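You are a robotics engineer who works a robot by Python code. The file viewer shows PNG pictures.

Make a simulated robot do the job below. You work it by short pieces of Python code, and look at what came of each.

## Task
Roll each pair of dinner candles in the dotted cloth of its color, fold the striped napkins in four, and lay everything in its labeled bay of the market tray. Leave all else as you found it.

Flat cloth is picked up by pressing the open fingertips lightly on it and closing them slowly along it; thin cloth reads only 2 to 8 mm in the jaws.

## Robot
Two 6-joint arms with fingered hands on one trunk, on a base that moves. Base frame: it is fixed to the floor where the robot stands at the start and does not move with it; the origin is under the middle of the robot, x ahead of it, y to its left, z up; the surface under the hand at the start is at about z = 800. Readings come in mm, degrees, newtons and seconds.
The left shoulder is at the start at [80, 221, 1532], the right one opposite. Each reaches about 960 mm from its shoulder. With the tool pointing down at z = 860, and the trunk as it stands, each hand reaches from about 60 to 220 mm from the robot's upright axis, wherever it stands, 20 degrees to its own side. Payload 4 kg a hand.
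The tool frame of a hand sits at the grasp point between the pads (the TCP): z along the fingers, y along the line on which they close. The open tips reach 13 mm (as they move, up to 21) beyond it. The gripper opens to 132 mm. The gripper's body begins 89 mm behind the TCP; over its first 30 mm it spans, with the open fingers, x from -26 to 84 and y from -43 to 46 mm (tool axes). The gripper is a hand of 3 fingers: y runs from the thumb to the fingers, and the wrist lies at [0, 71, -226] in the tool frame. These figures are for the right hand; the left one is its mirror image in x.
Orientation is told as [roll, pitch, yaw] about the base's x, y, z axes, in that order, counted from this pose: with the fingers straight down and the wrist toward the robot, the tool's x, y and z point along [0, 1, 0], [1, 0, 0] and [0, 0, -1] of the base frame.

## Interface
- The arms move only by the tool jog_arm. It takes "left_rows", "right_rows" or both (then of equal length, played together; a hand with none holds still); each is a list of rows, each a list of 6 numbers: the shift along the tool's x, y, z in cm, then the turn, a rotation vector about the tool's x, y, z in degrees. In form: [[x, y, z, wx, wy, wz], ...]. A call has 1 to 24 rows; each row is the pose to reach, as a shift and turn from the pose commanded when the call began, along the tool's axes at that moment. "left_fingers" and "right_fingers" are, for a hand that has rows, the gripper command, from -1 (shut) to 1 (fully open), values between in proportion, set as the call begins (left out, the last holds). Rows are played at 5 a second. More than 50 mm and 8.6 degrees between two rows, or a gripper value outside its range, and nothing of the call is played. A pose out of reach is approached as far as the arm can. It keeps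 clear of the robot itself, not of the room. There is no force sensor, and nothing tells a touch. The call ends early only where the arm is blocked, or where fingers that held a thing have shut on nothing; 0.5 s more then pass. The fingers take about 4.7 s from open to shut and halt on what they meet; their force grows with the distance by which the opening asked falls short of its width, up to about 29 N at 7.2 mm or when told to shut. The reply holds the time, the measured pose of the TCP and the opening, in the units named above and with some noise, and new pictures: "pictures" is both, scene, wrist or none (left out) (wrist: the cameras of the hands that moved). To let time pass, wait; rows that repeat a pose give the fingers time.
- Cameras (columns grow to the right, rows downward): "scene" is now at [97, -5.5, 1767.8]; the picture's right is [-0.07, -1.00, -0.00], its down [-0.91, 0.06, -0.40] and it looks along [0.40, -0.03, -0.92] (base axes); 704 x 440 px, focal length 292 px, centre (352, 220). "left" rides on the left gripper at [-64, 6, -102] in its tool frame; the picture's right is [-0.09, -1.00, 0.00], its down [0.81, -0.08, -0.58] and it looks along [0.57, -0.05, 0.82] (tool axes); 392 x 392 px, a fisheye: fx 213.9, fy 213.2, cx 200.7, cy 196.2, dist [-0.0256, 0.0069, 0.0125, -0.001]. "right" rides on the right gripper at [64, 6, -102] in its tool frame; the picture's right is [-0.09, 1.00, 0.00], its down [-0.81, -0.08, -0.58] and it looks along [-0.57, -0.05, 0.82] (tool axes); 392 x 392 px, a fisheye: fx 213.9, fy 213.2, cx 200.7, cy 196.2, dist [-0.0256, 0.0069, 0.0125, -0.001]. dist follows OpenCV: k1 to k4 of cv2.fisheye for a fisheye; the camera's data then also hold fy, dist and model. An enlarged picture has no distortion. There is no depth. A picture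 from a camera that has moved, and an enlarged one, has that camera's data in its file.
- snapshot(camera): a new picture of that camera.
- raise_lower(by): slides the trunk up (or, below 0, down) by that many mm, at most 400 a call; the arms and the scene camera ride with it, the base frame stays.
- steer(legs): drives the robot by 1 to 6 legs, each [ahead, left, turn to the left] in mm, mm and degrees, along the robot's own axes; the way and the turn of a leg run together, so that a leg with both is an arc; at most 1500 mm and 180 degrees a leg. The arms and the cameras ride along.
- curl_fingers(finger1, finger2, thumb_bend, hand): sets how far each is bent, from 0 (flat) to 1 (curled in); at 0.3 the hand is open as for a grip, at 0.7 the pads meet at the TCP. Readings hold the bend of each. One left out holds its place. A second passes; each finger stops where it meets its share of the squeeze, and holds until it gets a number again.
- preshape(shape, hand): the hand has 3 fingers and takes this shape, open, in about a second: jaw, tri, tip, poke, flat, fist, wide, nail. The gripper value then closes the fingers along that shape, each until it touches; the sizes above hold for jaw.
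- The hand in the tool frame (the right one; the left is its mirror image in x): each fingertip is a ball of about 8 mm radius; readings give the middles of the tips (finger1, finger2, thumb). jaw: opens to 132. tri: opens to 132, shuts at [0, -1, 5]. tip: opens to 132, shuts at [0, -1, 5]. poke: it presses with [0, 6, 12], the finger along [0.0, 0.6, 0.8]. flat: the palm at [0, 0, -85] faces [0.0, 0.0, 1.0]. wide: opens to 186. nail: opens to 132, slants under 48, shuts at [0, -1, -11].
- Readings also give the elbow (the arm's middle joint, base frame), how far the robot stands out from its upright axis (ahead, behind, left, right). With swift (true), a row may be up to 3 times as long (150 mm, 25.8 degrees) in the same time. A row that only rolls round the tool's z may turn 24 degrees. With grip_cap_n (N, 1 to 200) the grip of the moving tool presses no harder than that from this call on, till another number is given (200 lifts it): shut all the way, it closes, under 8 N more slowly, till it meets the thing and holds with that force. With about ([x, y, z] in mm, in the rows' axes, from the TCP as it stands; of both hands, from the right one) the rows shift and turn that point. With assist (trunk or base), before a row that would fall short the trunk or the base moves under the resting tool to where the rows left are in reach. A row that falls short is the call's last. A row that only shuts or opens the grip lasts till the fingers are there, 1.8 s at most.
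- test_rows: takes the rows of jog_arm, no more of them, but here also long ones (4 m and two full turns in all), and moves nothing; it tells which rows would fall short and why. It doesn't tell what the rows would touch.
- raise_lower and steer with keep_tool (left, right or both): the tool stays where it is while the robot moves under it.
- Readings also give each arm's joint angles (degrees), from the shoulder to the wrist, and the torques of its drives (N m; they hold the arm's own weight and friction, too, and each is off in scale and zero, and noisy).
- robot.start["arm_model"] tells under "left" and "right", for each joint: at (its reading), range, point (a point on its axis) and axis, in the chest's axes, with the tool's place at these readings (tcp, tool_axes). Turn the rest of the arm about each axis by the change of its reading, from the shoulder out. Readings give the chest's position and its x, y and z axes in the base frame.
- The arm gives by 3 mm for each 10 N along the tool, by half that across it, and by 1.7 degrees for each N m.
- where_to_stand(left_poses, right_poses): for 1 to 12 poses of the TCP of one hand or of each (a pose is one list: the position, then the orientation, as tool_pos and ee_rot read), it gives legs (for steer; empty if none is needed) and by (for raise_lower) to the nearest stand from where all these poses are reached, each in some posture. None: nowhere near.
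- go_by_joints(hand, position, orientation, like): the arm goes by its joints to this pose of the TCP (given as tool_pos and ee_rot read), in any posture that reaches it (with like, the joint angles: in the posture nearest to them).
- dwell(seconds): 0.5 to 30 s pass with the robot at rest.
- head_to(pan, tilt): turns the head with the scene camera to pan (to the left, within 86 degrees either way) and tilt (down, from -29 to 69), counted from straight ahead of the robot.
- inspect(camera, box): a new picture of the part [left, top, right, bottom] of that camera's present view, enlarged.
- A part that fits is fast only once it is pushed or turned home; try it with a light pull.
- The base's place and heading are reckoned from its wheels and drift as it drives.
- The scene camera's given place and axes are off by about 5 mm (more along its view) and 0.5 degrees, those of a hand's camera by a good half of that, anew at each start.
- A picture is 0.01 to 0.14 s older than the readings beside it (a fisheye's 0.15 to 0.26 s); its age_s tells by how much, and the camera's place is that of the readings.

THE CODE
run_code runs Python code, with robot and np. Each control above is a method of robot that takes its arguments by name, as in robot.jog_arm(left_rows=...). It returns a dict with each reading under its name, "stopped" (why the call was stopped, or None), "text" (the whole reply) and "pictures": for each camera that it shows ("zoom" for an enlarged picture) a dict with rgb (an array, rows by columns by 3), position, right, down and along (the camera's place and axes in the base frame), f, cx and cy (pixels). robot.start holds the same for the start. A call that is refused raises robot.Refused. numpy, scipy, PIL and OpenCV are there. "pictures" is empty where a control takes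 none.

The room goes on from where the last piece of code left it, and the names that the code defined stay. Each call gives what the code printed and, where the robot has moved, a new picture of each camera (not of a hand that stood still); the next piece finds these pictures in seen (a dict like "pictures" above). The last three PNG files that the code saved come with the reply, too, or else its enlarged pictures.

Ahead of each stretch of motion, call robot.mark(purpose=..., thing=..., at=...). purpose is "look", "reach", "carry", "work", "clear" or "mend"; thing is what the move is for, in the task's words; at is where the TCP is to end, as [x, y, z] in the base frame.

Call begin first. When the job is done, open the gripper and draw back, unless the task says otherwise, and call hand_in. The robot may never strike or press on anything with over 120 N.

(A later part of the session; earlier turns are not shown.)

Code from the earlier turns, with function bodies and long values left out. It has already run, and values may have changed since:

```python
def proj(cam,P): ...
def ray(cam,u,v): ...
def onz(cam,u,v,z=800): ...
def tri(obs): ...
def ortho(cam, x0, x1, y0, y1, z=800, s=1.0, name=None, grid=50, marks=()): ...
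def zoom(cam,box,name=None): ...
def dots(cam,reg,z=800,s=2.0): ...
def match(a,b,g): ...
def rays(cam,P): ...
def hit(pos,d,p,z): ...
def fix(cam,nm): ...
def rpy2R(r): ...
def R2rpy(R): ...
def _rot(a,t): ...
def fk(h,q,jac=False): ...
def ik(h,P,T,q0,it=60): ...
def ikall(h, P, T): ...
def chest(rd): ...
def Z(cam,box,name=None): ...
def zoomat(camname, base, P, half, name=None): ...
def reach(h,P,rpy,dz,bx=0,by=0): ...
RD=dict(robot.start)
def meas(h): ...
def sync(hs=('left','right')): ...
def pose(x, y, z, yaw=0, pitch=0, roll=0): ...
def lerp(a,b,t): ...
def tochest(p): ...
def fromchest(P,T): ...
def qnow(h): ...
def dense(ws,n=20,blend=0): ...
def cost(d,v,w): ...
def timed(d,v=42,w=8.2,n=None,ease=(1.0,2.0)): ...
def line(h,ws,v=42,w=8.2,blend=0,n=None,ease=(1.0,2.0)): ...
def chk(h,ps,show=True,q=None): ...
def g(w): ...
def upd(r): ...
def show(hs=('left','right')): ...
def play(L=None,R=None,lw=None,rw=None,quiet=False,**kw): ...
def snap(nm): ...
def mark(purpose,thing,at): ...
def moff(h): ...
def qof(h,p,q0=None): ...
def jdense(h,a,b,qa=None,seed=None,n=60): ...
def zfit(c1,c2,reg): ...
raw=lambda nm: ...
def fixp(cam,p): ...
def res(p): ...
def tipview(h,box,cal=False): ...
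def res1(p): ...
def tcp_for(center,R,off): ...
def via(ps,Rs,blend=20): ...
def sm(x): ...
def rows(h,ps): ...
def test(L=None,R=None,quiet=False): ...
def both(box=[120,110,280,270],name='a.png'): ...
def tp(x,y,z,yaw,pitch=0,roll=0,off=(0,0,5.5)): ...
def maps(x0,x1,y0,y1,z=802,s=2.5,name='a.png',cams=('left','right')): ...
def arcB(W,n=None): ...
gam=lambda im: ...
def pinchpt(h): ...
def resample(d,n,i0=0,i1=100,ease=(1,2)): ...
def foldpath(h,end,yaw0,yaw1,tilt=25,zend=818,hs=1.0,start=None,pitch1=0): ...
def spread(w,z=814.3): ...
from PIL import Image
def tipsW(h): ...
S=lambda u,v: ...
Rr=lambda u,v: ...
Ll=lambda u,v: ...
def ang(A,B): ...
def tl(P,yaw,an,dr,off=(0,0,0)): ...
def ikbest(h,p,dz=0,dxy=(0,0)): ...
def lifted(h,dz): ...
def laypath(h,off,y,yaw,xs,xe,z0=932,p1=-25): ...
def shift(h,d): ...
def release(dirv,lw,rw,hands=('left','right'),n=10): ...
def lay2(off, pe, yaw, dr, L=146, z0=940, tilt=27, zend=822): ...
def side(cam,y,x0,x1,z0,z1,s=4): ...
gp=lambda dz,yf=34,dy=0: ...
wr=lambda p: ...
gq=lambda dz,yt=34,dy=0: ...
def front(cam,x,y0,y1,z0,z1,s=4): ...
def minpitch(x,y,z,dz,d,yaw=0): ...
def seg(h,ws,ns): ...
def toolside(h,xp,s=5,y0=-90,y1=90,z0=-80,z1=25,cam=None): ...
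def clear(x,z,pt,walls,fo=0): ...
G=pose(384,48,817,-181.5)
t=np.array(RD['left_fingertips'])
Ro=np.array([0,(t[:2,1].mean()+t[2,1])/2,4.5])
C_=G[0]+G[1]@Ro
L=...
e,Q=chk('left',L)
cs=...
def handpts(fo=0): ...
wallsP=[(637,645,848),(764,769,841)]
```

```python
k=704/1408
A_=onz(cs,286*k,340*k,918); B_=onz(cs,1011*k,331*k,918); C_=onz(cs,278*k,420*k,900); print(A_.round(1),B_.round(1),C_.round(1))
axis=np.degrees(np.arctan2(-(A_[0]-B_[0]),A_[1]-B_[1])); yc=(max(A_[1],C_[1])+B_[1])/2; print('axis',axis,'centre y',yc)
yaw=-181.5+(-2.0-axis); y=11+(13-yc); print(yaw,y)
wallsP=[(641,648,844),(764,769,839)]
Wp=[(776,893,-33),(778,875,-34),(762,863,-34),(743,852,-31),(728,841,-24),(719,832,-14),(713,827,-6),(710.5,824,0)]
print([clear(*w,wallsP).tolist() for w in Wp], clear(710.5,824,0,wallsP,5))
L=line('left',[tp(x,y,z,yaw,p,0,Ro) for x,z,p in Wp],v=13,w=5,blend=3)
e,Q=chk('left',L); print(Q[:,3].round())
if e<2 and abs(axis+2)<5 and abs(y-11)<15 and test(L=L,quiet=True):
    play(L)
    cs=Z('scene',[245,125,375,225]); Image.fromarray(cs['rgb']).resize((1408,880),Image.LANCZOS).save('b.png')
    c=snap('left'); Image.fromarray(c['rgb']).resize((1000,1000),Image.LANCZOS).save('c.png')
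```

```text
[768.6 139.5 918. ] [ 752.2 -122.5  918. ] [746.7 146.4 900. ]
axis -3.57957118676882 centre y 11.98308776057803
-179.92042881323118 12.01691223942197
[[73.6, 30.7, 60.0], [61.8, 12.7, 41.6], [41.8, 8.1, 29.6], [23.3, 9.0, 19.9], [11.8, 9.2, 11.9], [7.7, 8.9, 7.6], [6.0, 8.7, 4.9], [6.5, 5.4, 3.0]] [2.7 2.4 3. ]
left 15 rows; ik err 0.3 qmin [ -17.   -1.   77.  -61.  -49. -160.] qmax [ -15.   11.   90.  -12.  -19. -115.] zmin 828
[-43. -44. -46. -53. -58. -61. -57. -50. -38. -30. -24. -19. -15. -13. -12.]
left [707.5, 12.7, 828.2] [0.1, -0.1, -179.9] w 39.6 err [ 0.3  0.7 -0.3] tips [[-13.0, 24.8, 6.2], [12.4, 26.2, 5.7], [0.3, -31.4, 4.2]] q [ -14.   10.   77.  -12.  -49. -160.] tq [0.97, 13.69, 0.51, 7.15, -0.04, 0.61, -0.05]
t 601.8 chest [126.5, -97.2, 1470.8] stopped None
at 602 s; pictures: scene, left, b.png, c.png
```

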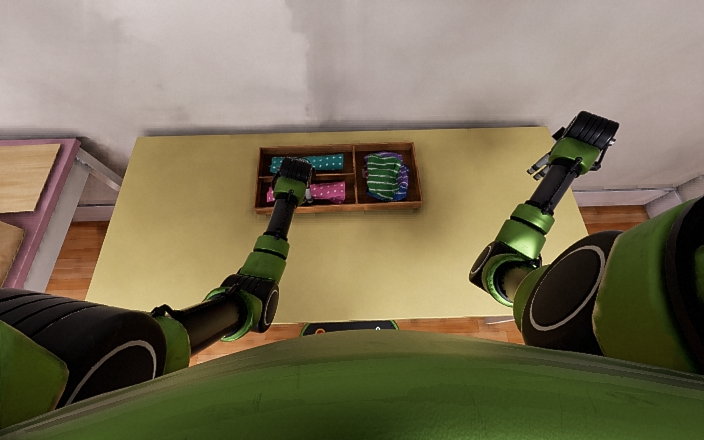

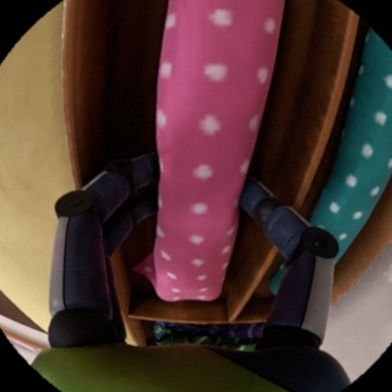

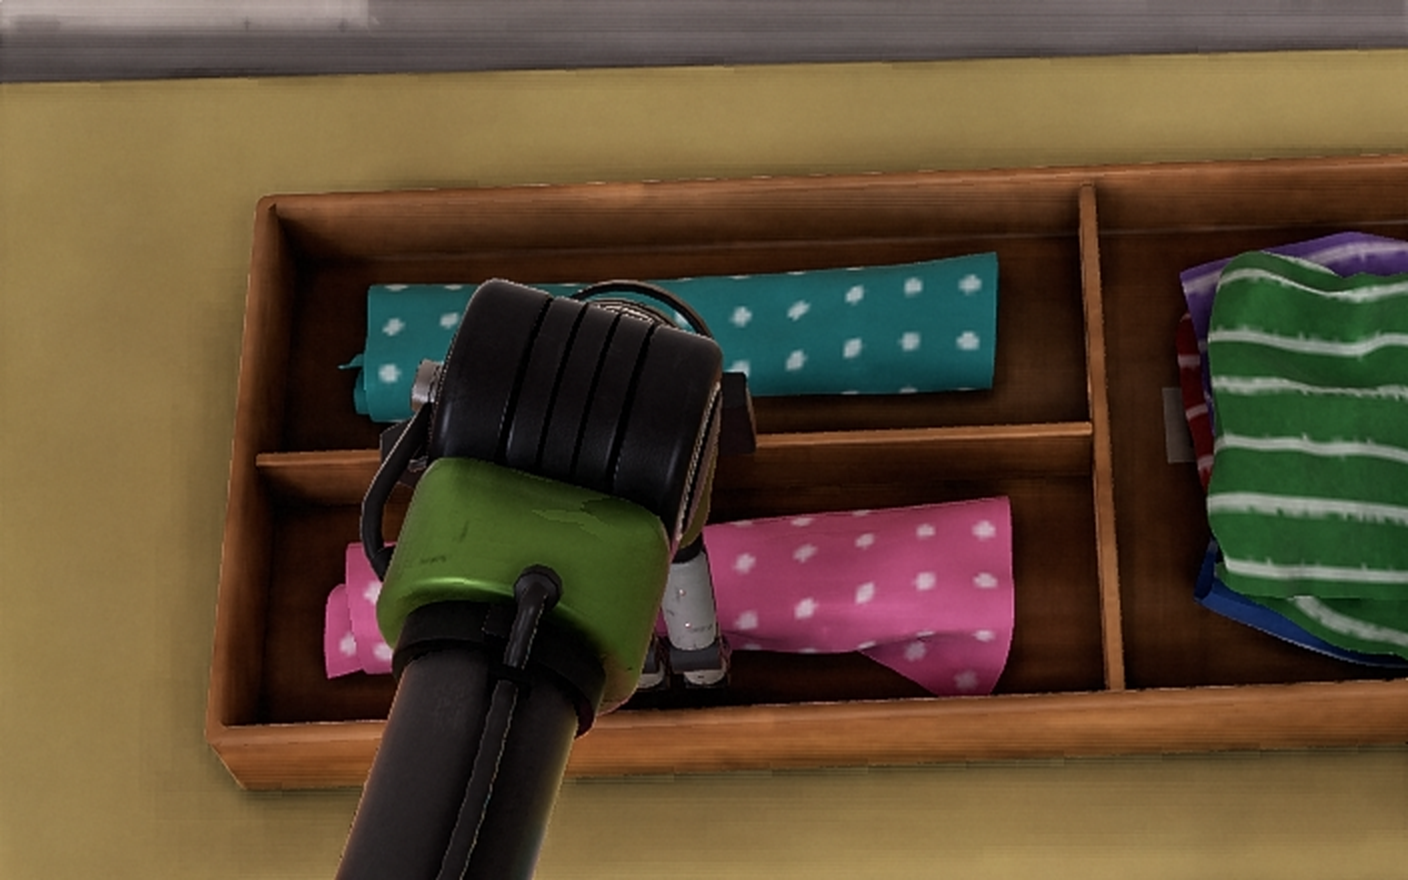

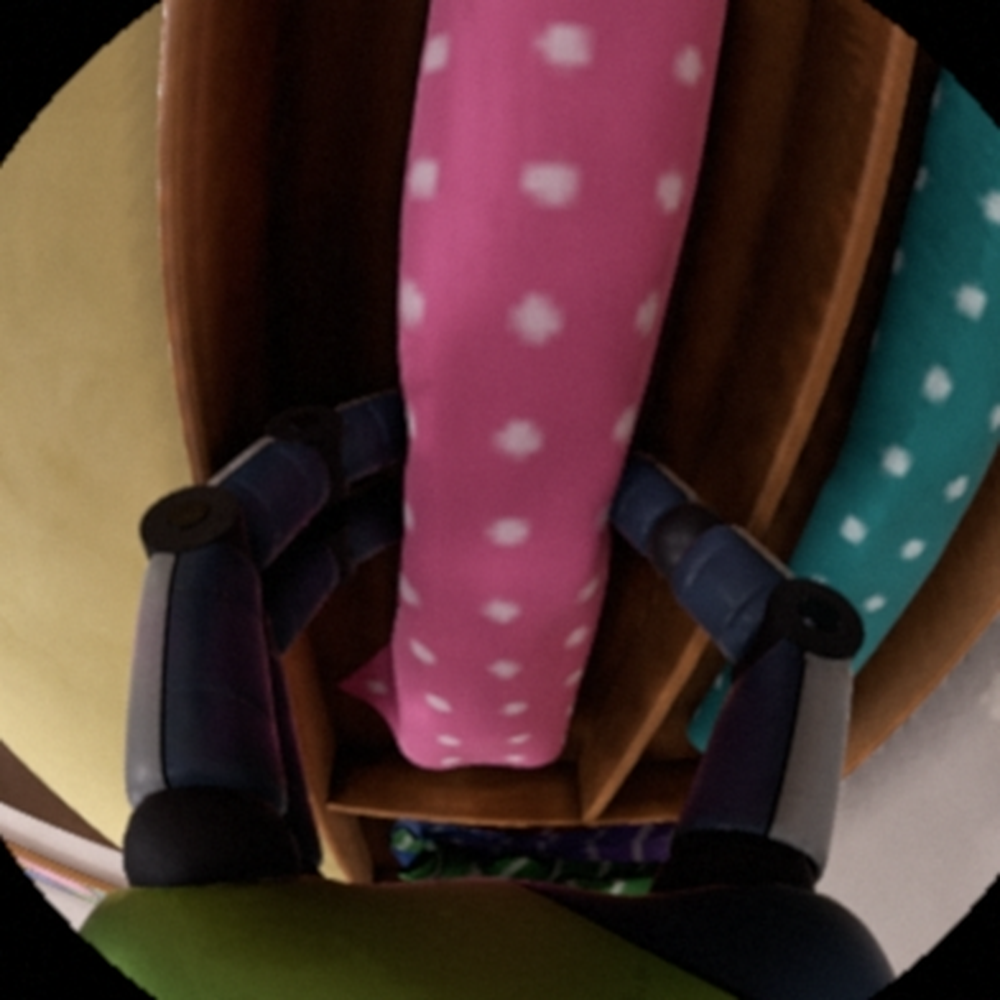

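```python
mark('clear','pink candle roll',(707,12,885))
play(L=[shift('left',[0.5,0,0])],lw=49)
play(line('left',[shift('left',[0,0,55])],v=13))
cs=Z('scene',[245,125,375,225]); Image.fromarray(cs['rgb']).resize((1408,880),Image.LANCZOS).save('b.png')
```

```text
left [707.5, 12.6, 828.8] [0.1, 0.0, -179.9] w 49.7 err [-0.2  0.6  0.3] tips [[-12.5, 33.3, 5.4], [12.1, 33.5, 4.8], [-0.5, -34.6, 4.2]] q [ -14.   11.   77.  -12.  -49. -160.] tq [0.86, 13.22, 0.8, 6.73, -0.17, 0.62, -0.03]
t 602.7 chest [126.1, -97.2, 1470.8] stopped None
left [707.2, 12.7, 883.5] [0.1, 0.0, -179.9] w 49.1 err [-0.5  0.7  0. ] tips [[-12.5, 33.3, 5.4], [12.1, 33.5, 4.8], [0.1, -33.7, 4.2]] q [ -14.   10.   87.  -11.  -58. -163.] tq [1.01, 13.15, 1.01, 7.44, -0.12, 0.47, -0.13]
t 604.4 chest [126.1, -97.2, 1470.8] stopped None
at 604 s; pictures: scene, left, b.png
```

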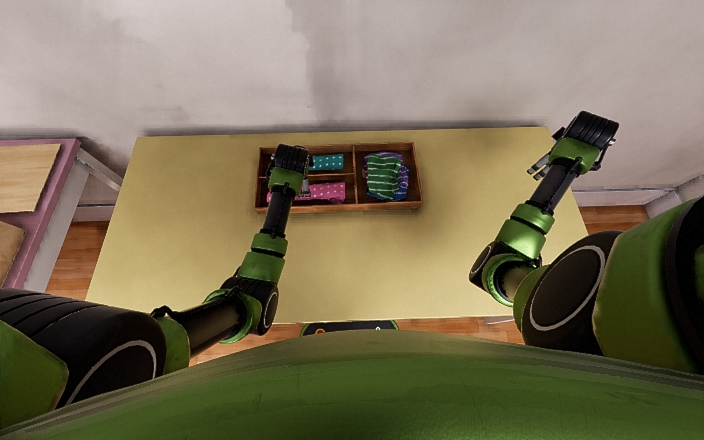

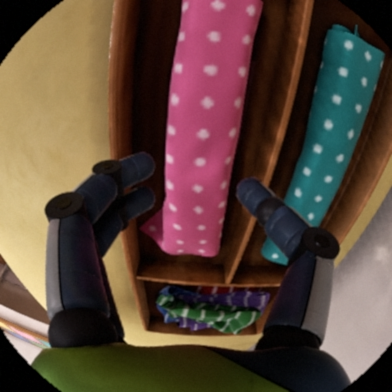

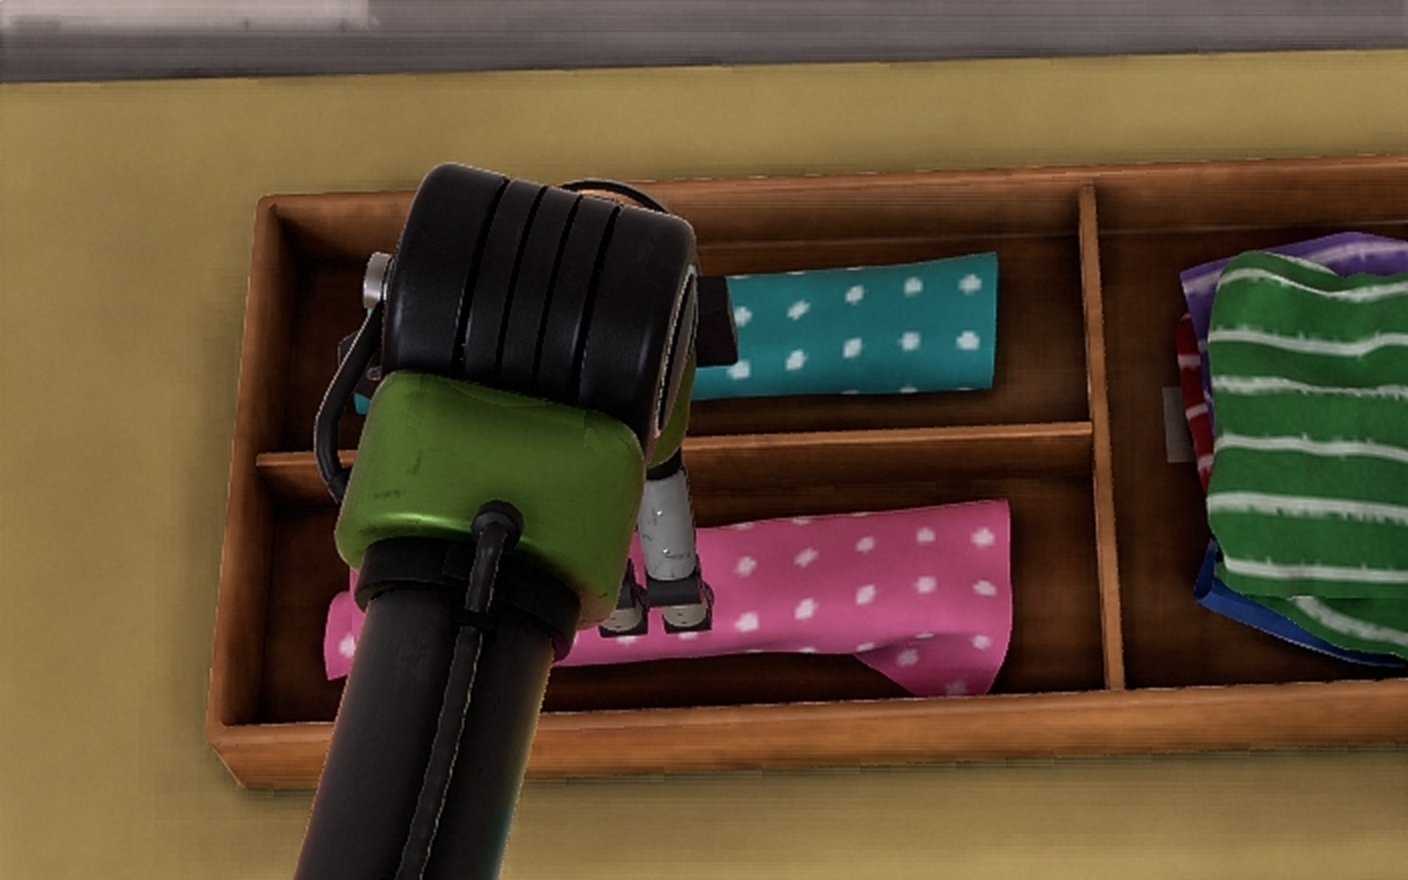

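```python
c=Z('left',[140,265,290,345]); Image.fromarray(c['rgb']).resize((1000,1000),Image.LANCZOS).rotate(180).save('c.png')
mark('clear','market tray',(480,170,1020))
L=line('left',[pose(670,35,950,-175),pose(480,170,1020,-150)],v=40,blend=40)
R=line('right',[pose(490,-540,1020,125,-5)],n=len(L))
e=[chk('left',L)[0],chk('right',R)[0]]
if max(e)<2 and test(L,R,quiet=True):
    play(L,R,lw=132,rw=132)
    cs=Z('scene',[245,125,435,225]); Image.fromarray(cs['rgb']).resize((1408,880),Image.LANCZOS).save('b.png')
    cs=Z('scene',[350,138,430,210]); Image.fromarray(cs['rgb']).resize((1408,880),Image.LANCZOS).save('a.png')
```

```text
left 10 rows; ik err 0.1 qmin [ -14.  -21.   91.  -17.  -84. -162.] qmax [   3.    9.  141.  -11.  -61. -156.] zmin 899
right 10 rows; ik err 0.2 qmin [  36.  -10.   97.  -10.  -80. -163.] qmax [  39.   17.  132.   -8.  -71. -162.] zmin 1001
left [479.7, 170.3, 1020.5] [0.0, -0.2, -150.1] w 130.8 err [-0.3  0.3  0.5] tips [[-12.3, 73.8, 5.9], [12.1, 74.3, 4.6], [-0.7, -75.8, 3.5]] q [   3.  -21.  141.  -17.  -84. -157.] tq [0.2, 2.4, 1.08, 6.73, -0.43, 0.32, -0.05]
right [490.0, -539.9, 1020.1] [-4.2, 2.7, 124.8] w 130.9 err [0.  0.1 0.1] tips [[11.7, 74.1, 5.0], [-11.4, 74.2, 5.3], [0.8, -75.0, 4.3]] q [  36.  -10.  132.  -10.  -80. -162.] tq [0.45, 6.18, -0.26, 5.53, -0.34, 0.67, 0.14]
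t 607.0 chest [124.2, -96.2, 1470.8] stopped None
at 607 s; pictures: scene, right, left, c.png, b.png, a.png
```

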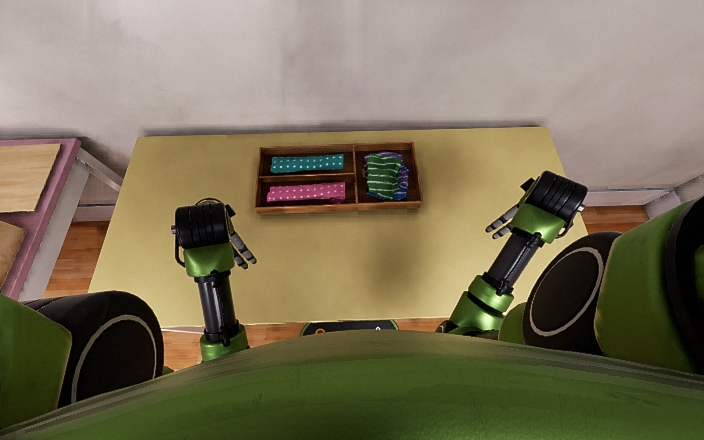

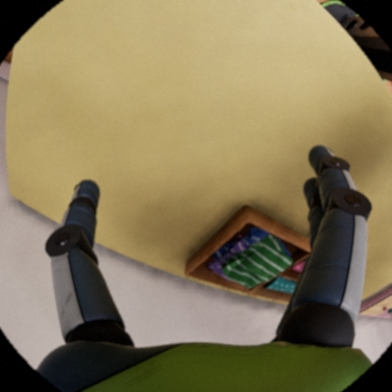

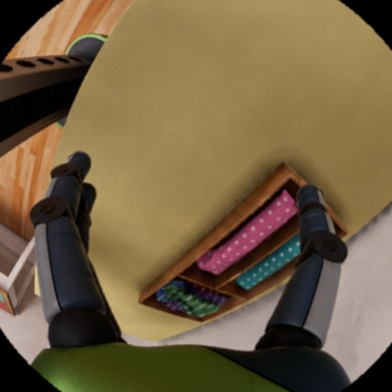

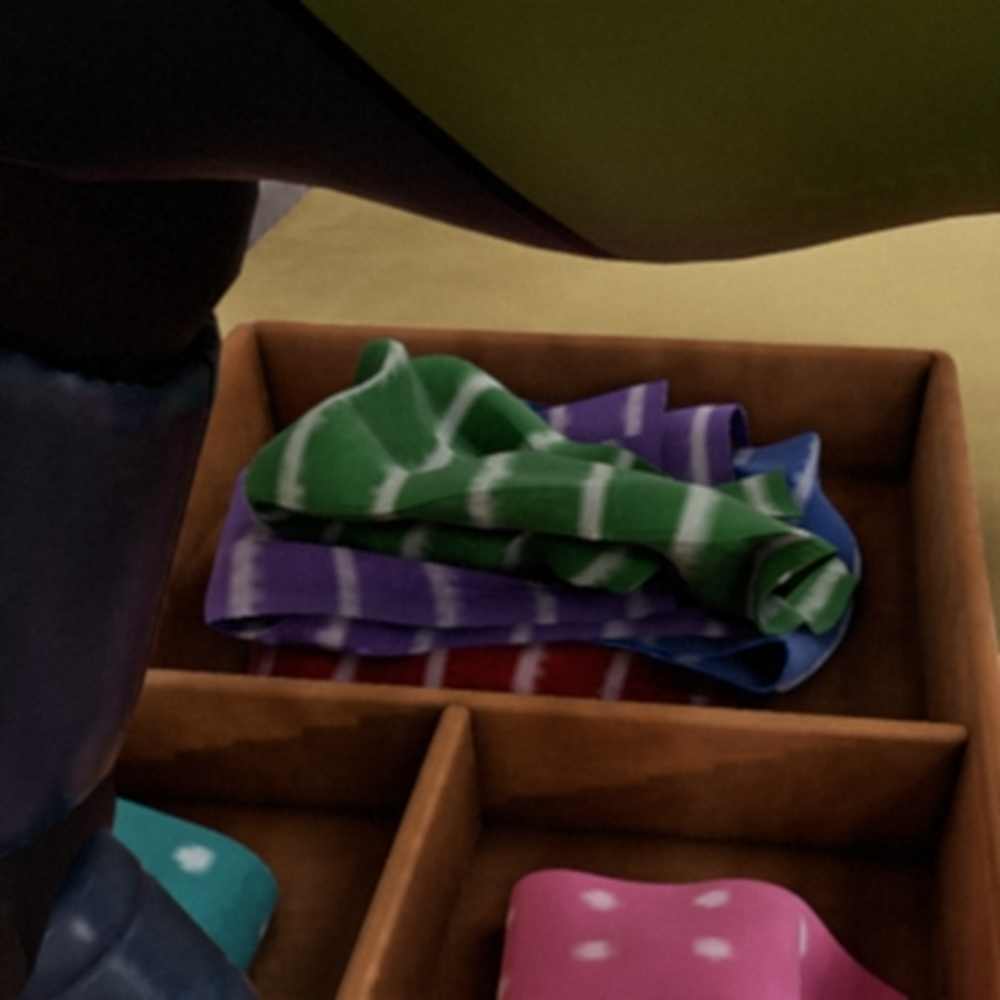

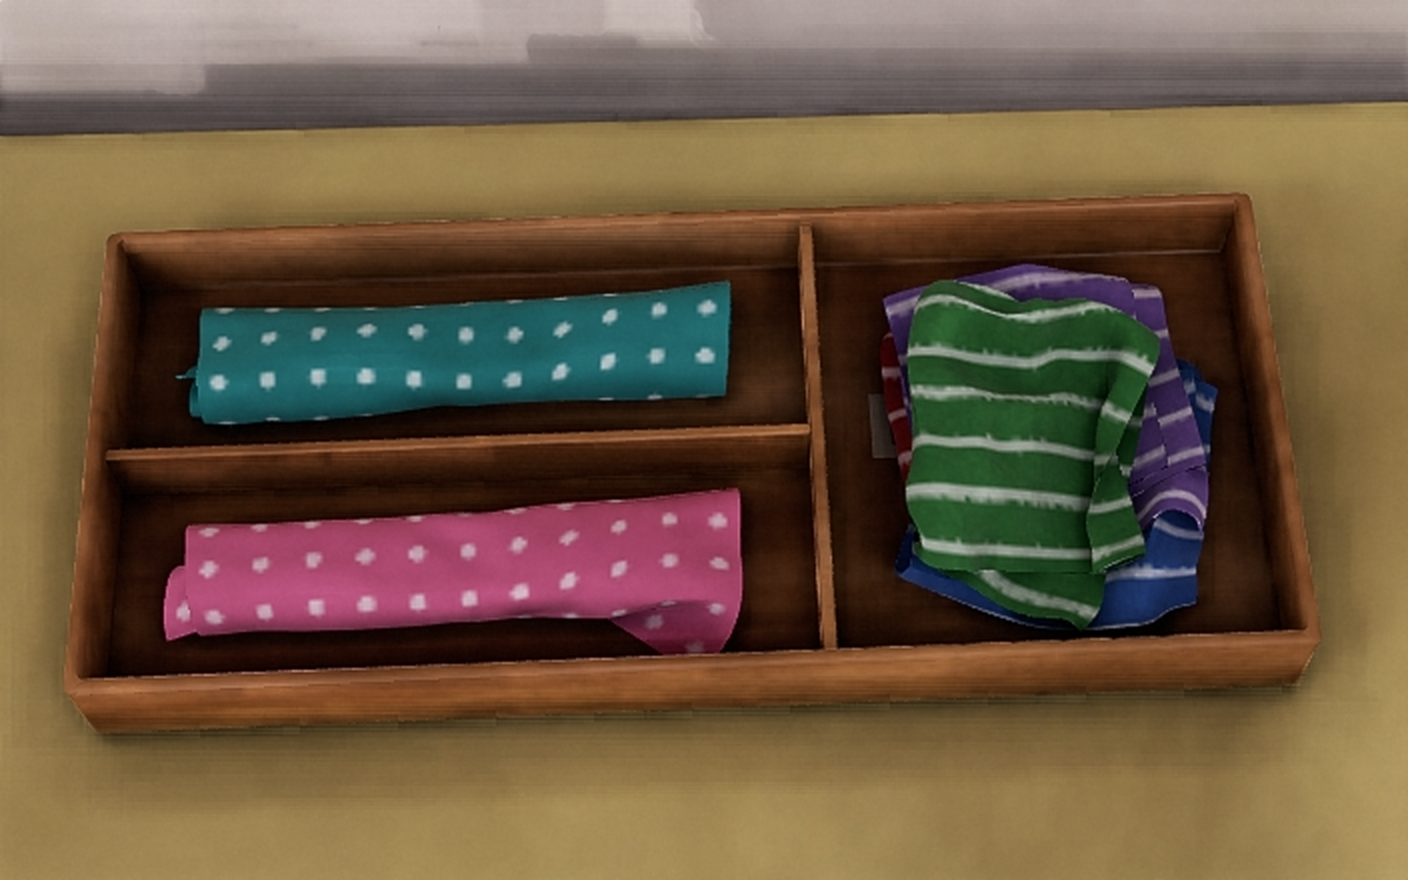

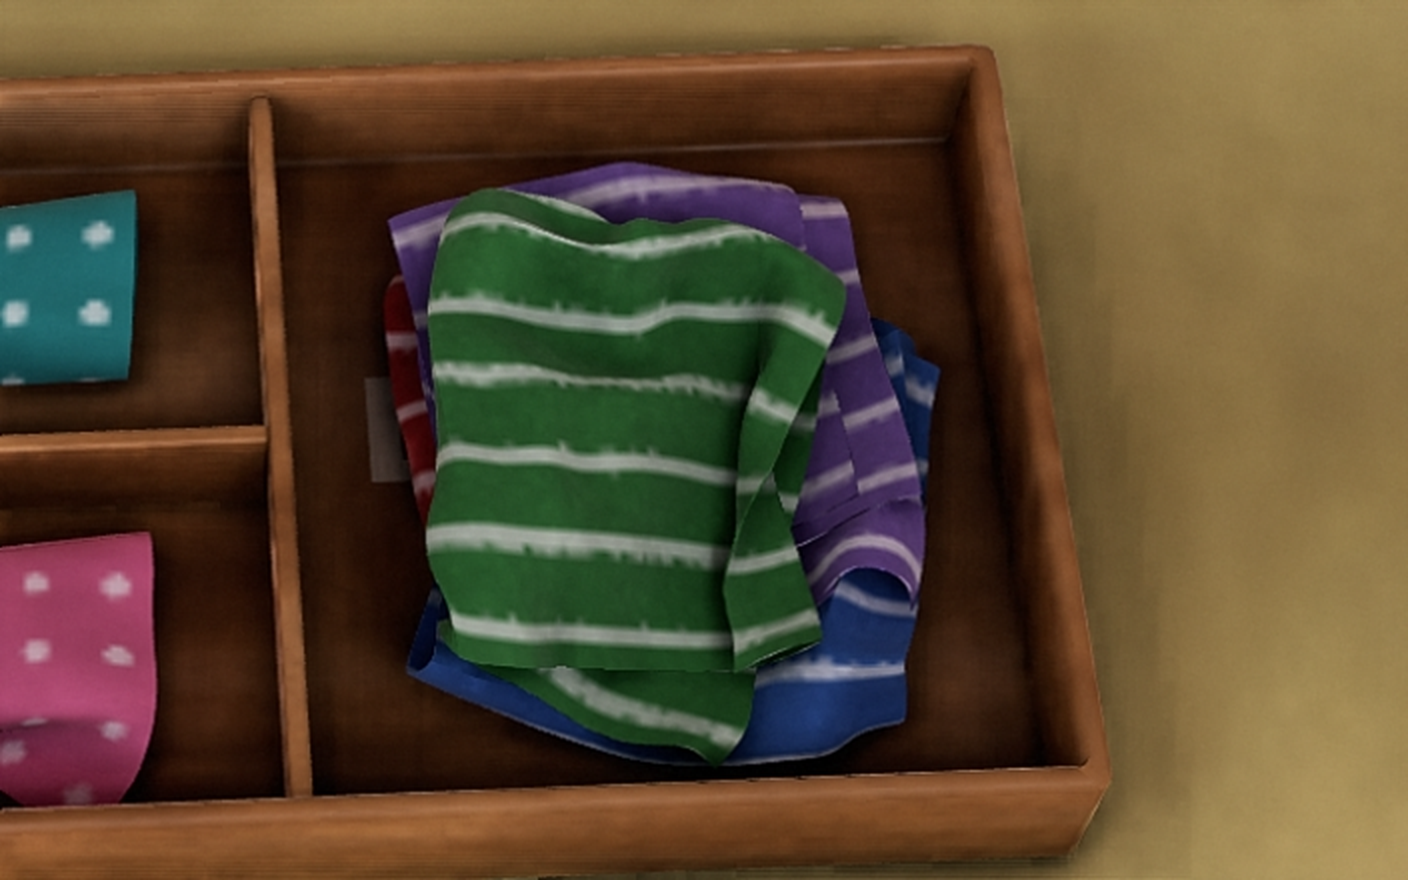

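```python
a=Z('right',[200,215,305,305]); b=Z('left',[145,265,240,330])
Image.fromarray(np.hstack([np.rot90(a['rgb'],2),np.rot90(b['rgb'],2)])).resize((1568,784),Image.LANCZOS).save('a.png')
c=Z('left',[255,170,335,270]); Image.fromarray(c['rgb']).resize((900,900),Image.LANCZOS).save('c.png')
s=snap('scene'); Image.fromarray(s['rgb']).resize((1408,880),Image.LANCZOS).save('s.png')
```

```text
at 607 s; pictures: a.png, c.png, s.png
```

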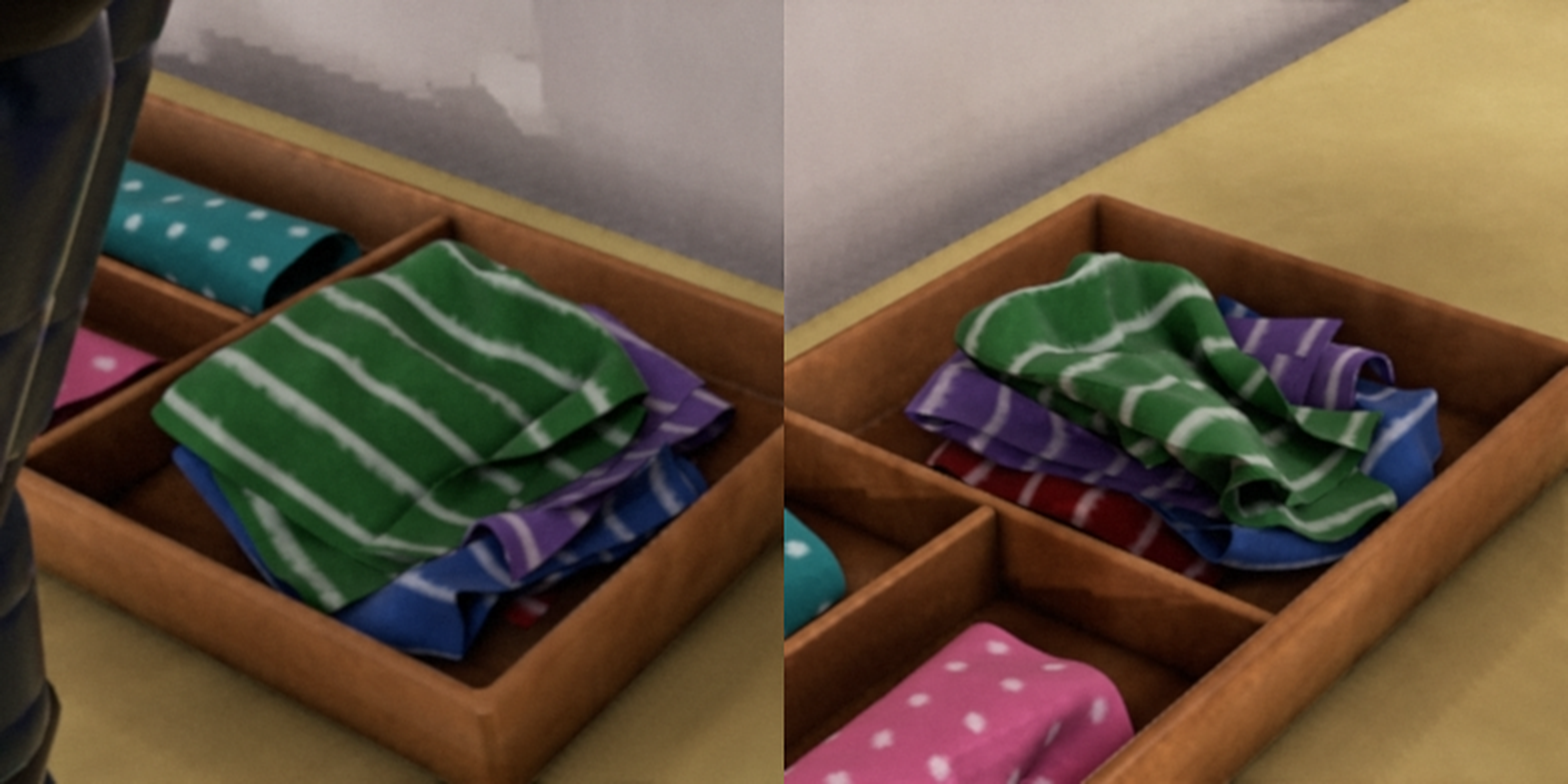

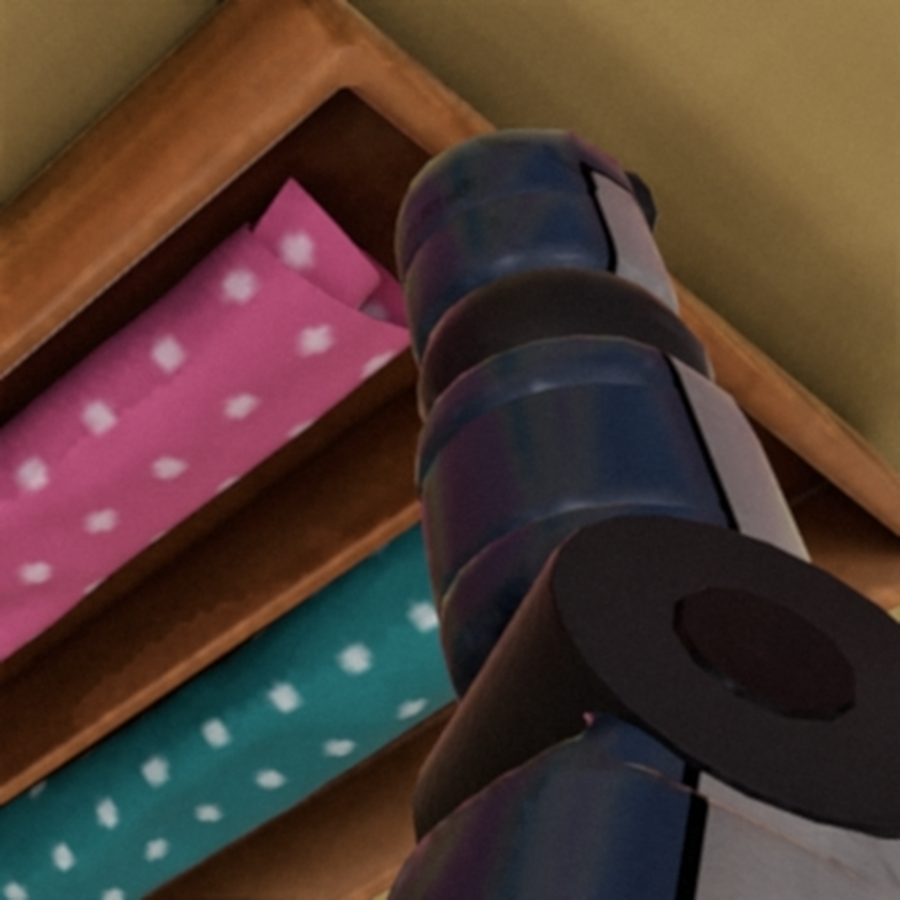

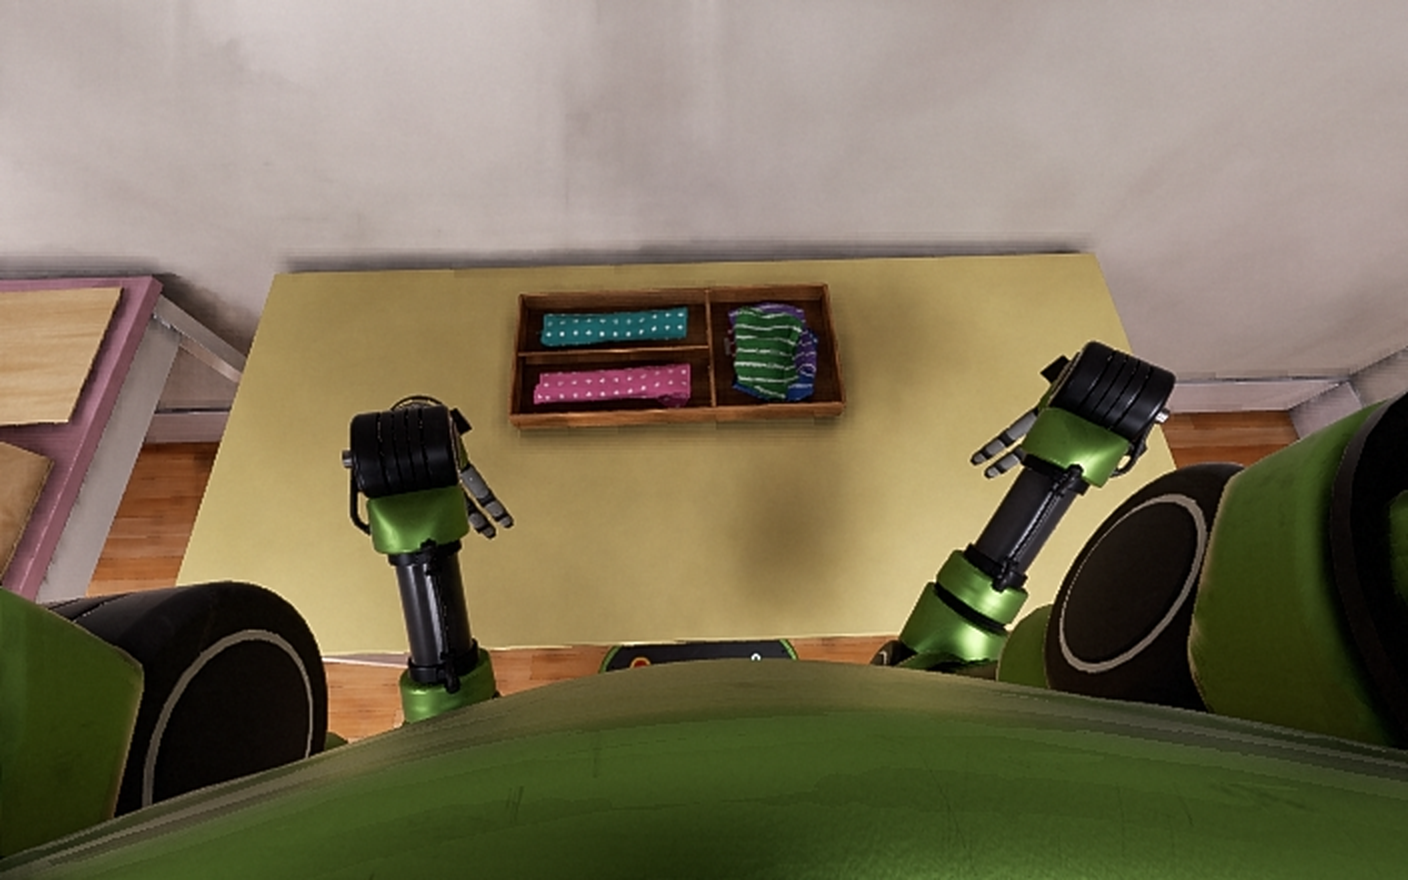

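```python
cs=Z('scene',[350,138,430,210]); cr=Z('right',[200,215,305,305]); cl=Z('left',[145,265,240,330])
print(cs['position'],cr['position'],cl['position'])
Image.fromarray(np.hstack([ortho(c,640,870,-340,-175,855,3.1,None,10) for c in (cs,cr,cl)])).save('a.png')
```

```text
[ 211.95 -101.49 1700.41] [ 426.15 -571.   1115.39] [ 443.45  226.95 1120.41]
at 607 s; pictures: a.png
```

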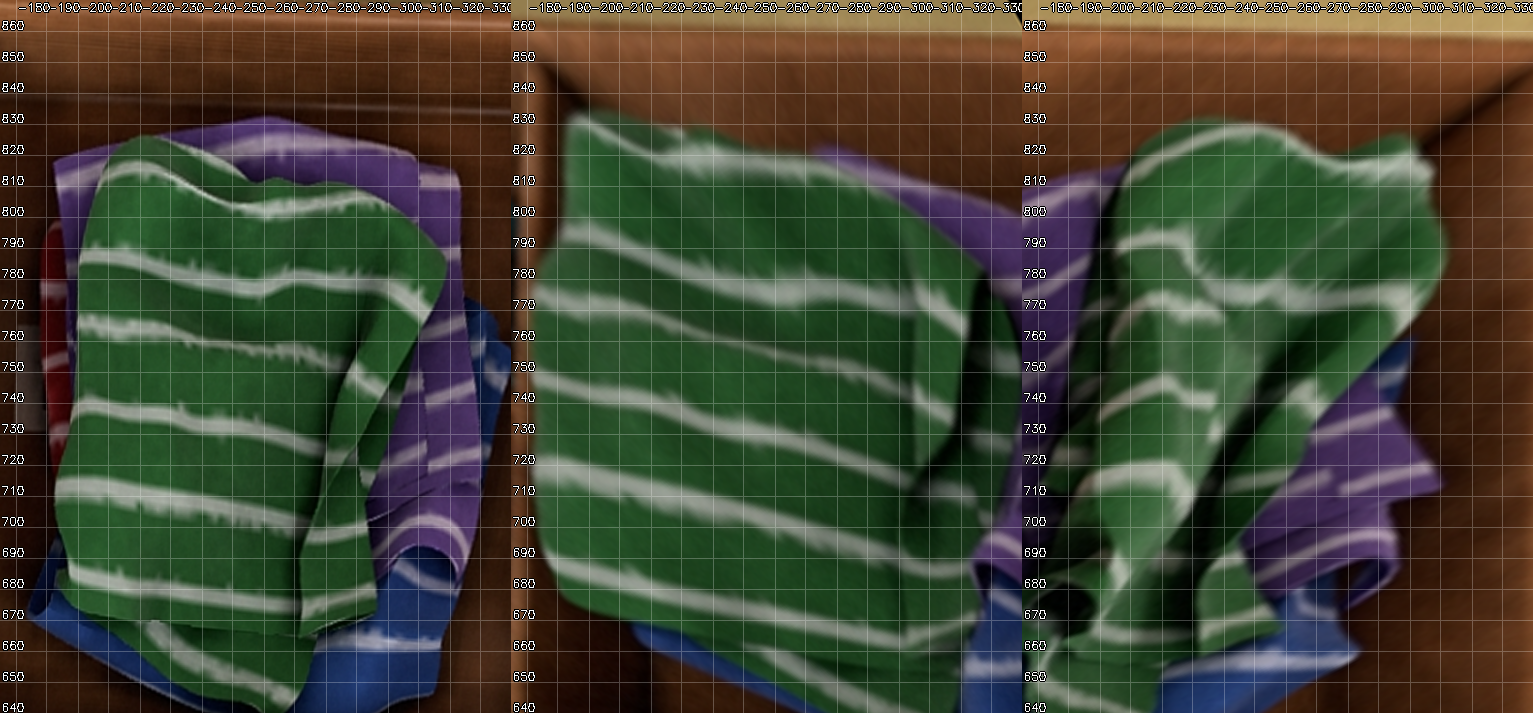

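```python
Fo=(0,30,5)
fp=lambda x,z,y=-252: tp(x,y,z,177,-20,0,Fo)
mark('work','green striped napkin',fp(826,860)[0])
A=line('right',[fp(690,945,-300),fp(752,897)],n=14,blend=60)
B=timed(dense([A[-1],fp(763,862),fp(790,862),fp(812,860),fp(826,860),fp(829,895)],blend=4),10,8)
R=A+B; e,Q=chk('right',R)
if e<2 and test(R=R,quiet=True):
    play(R=A,rw=44,quiet=True); print(RD['right_gripper_width'])
    play(R=B)
    cs=Z('scene',[350,138,430,210]); cl=Z('left',[145,265,240,330]); cr=snap('right')
    Image.fromarray(np.hstack([ortho(c,630,880,-350,-165,850,2.8,None,10) for c in (cs,cr,cl)])).save('a.png')
    Image.fromarray(np.rot90(cl['rgb'],2)).resize((900,900),Image.LANCZOS).save('c.png')
```

```text
right 29 rows; ik err 0.2 qmin [  -9.  -12.   64.  -19.  -78. -171.] qmax [  33.   22.  132.   -6.  -27. -157.] zmin 875
42.9
right [856.2, -253.1, 911.2] [-1.5, 19.9, 176.7] w 43.0 err [0.8 0.5 1.3] tips [[12.1, 30.1, 5.6], [-11.9, 29.5, 6.7], [-0.2, -30.9, 3.5]] q [  -7.   21.   70.  -15.  -32. -160.] tq [0.97, 17.87, -0.15, 6.0, -0.16, 0.78, 0.01]
t 613.6 chest [125.5, -95.4, 1470.8] stopped None
at 614 s; pictures: scene, right, a.png, c.png
```

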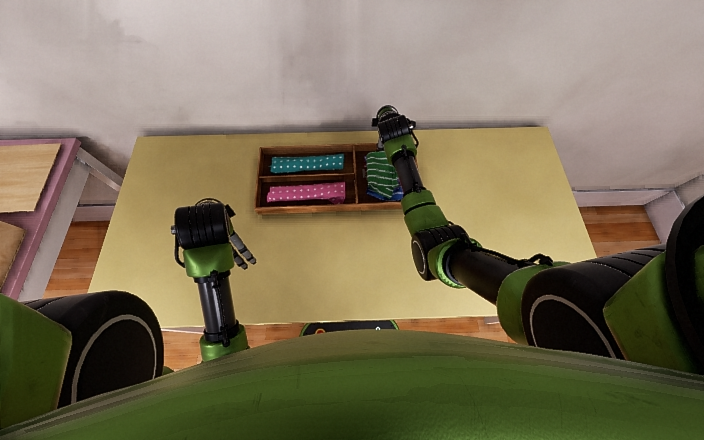

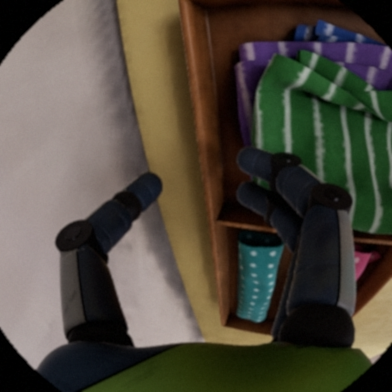

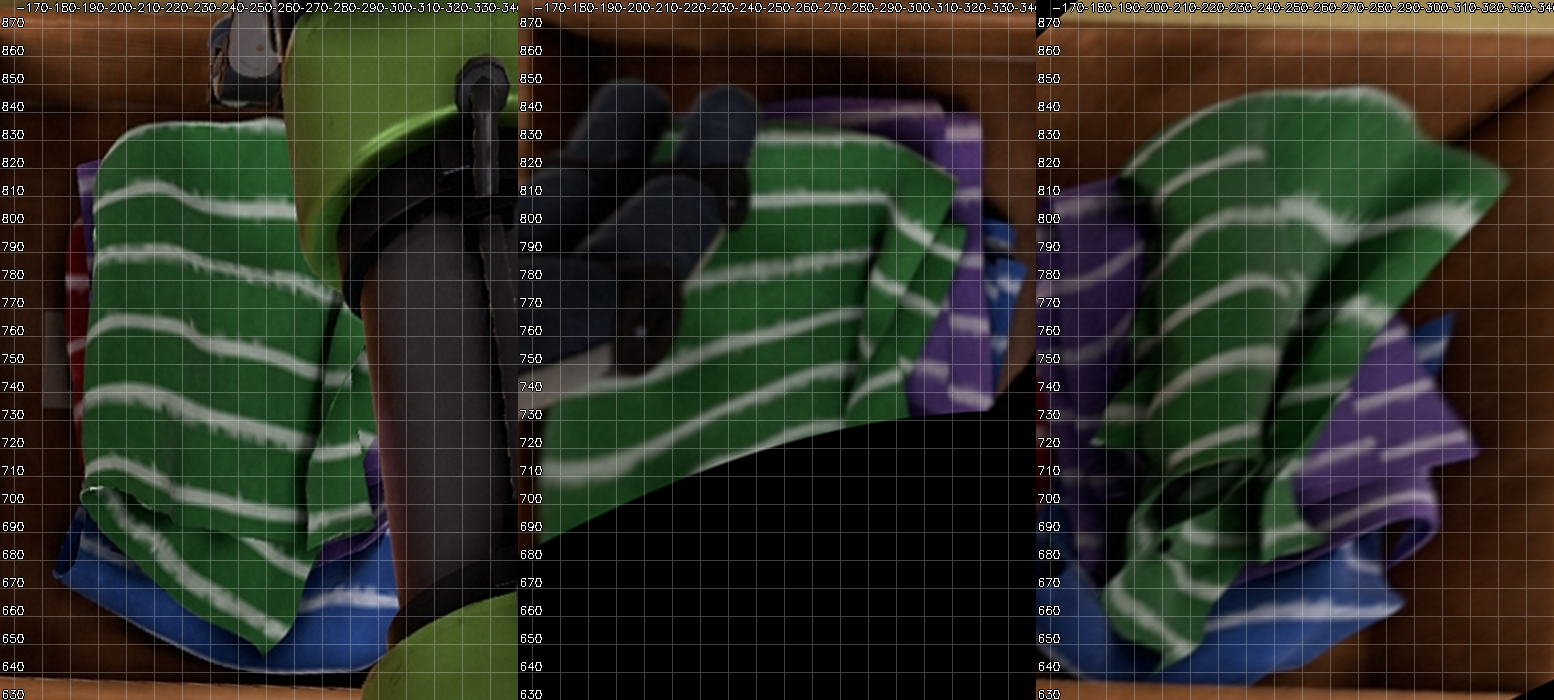

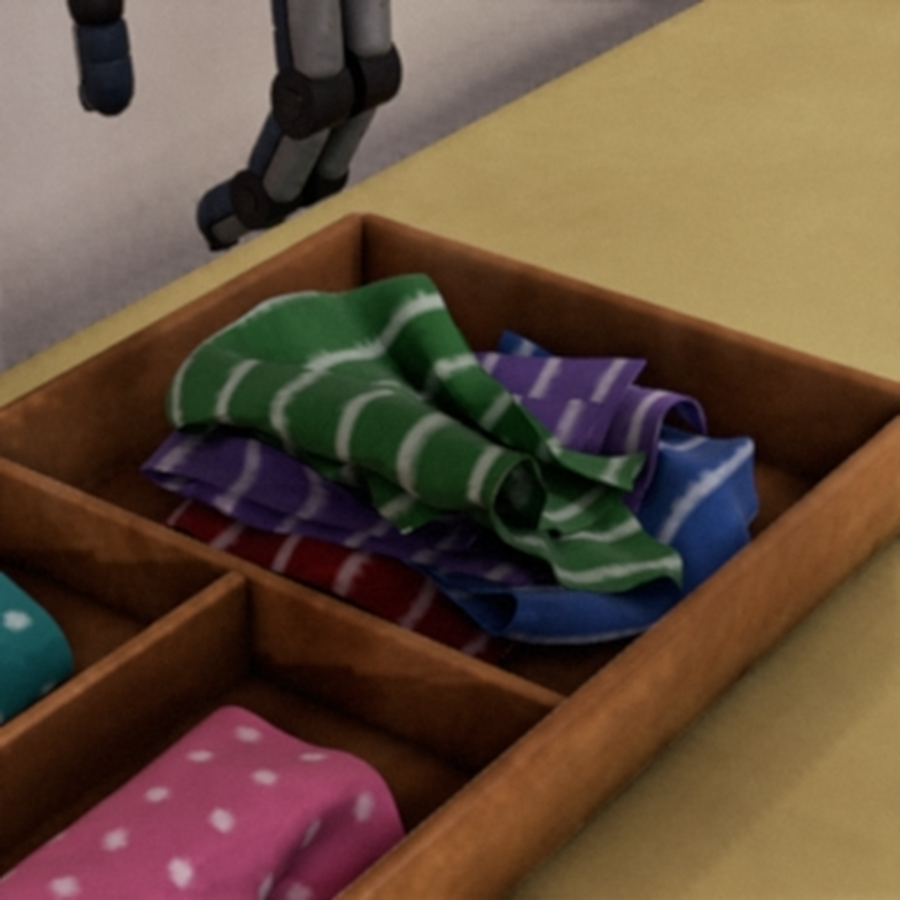

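```python
mark('reach','green striped napkin',fp(745,893,-316)[0])
R=line('right',[fp(790,905,-290),fp(745,893,-316)],v=25,blend=20); e,Q=chk('right',R)
if e<2 and test(R=R,quiet=True):
    play(R=R)
    cs=Z('scene',[350,138,430,210]); cl=Z('left',[145,265,240,330]); cr=snap('right'); print(cr['position'])
    Image.fromarray(np.hstack([ortho(c,630,880,-360,-175,842,2.8,None,10) for c in (cs,cr,cl)])).save('a.png')
    c=Z('right',[130,40,392,300]); Image.fromarray(c['rgb']).resize((1000,1000),Image.LANCZOS).save('c.png')
```

```text
right 6 rows; ik err 14.2 qmin [  -7.    7.   72.  -14.  -36. -172.] qmax [  -0.   19.   89.   -4.  -33. -162.] zmin 908
at 614 s; pictures: none, as the robot has not moved
```

```python
fq=lambda x,z,y: tp(x,y,z,162,-20,0,Fo)
R=line('right',[tp(790,-285,905,170,-20,0,Fo),fq(738,893,-312)],v=25,blend=20); e,Q=chk('right',R)
if e<2 and test(R=R,quiet=True):
    play(R=R)
    cs=Z('scene',[350,138,430,210]); cl=Z('left',[145,265,240,330]); cr=snap('right'); print(cr['position'])
    Image.fromarray(np.hstack([ortho(c,630,880,-360,-175,842,2.8,None,10) for c in (cs,cr,cl)])).save('a.png')
    c=Z('right',[130,40,392,300]); Image.fromarray(c['rgb']).resize((1000,1000),Image.LANCZOS).save('c.png')
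```

```text
right 7 rows; ik err 0.2 qmin [  -7.    6.   72.  -21.  -39. -159.] qmax [  -2.   20.   90.  -16.  -33. -148.] zmin 907
right [763.7, -320.7, 908.2] [-6.6, 19.2, 160.8] w 43.0 err [0.6 0.6 0.7] tips [[12.1, 30.1, 5.6], [-11.9, 29.5, 6.7], [-0.2, -30.9, 3.5]] q [  -2.    6.   90.  -22.  -39. -148.] tq [0.54, 12.32, -0.1, 5.93, -0.43, 0.74, 0.14]
t 615.3 chest [124.6, -95.7, 1470.8] stopped None
[ 705.12 -378.8   993.86]
at 615 s; pictures: scene, right, a.png, c.png
```

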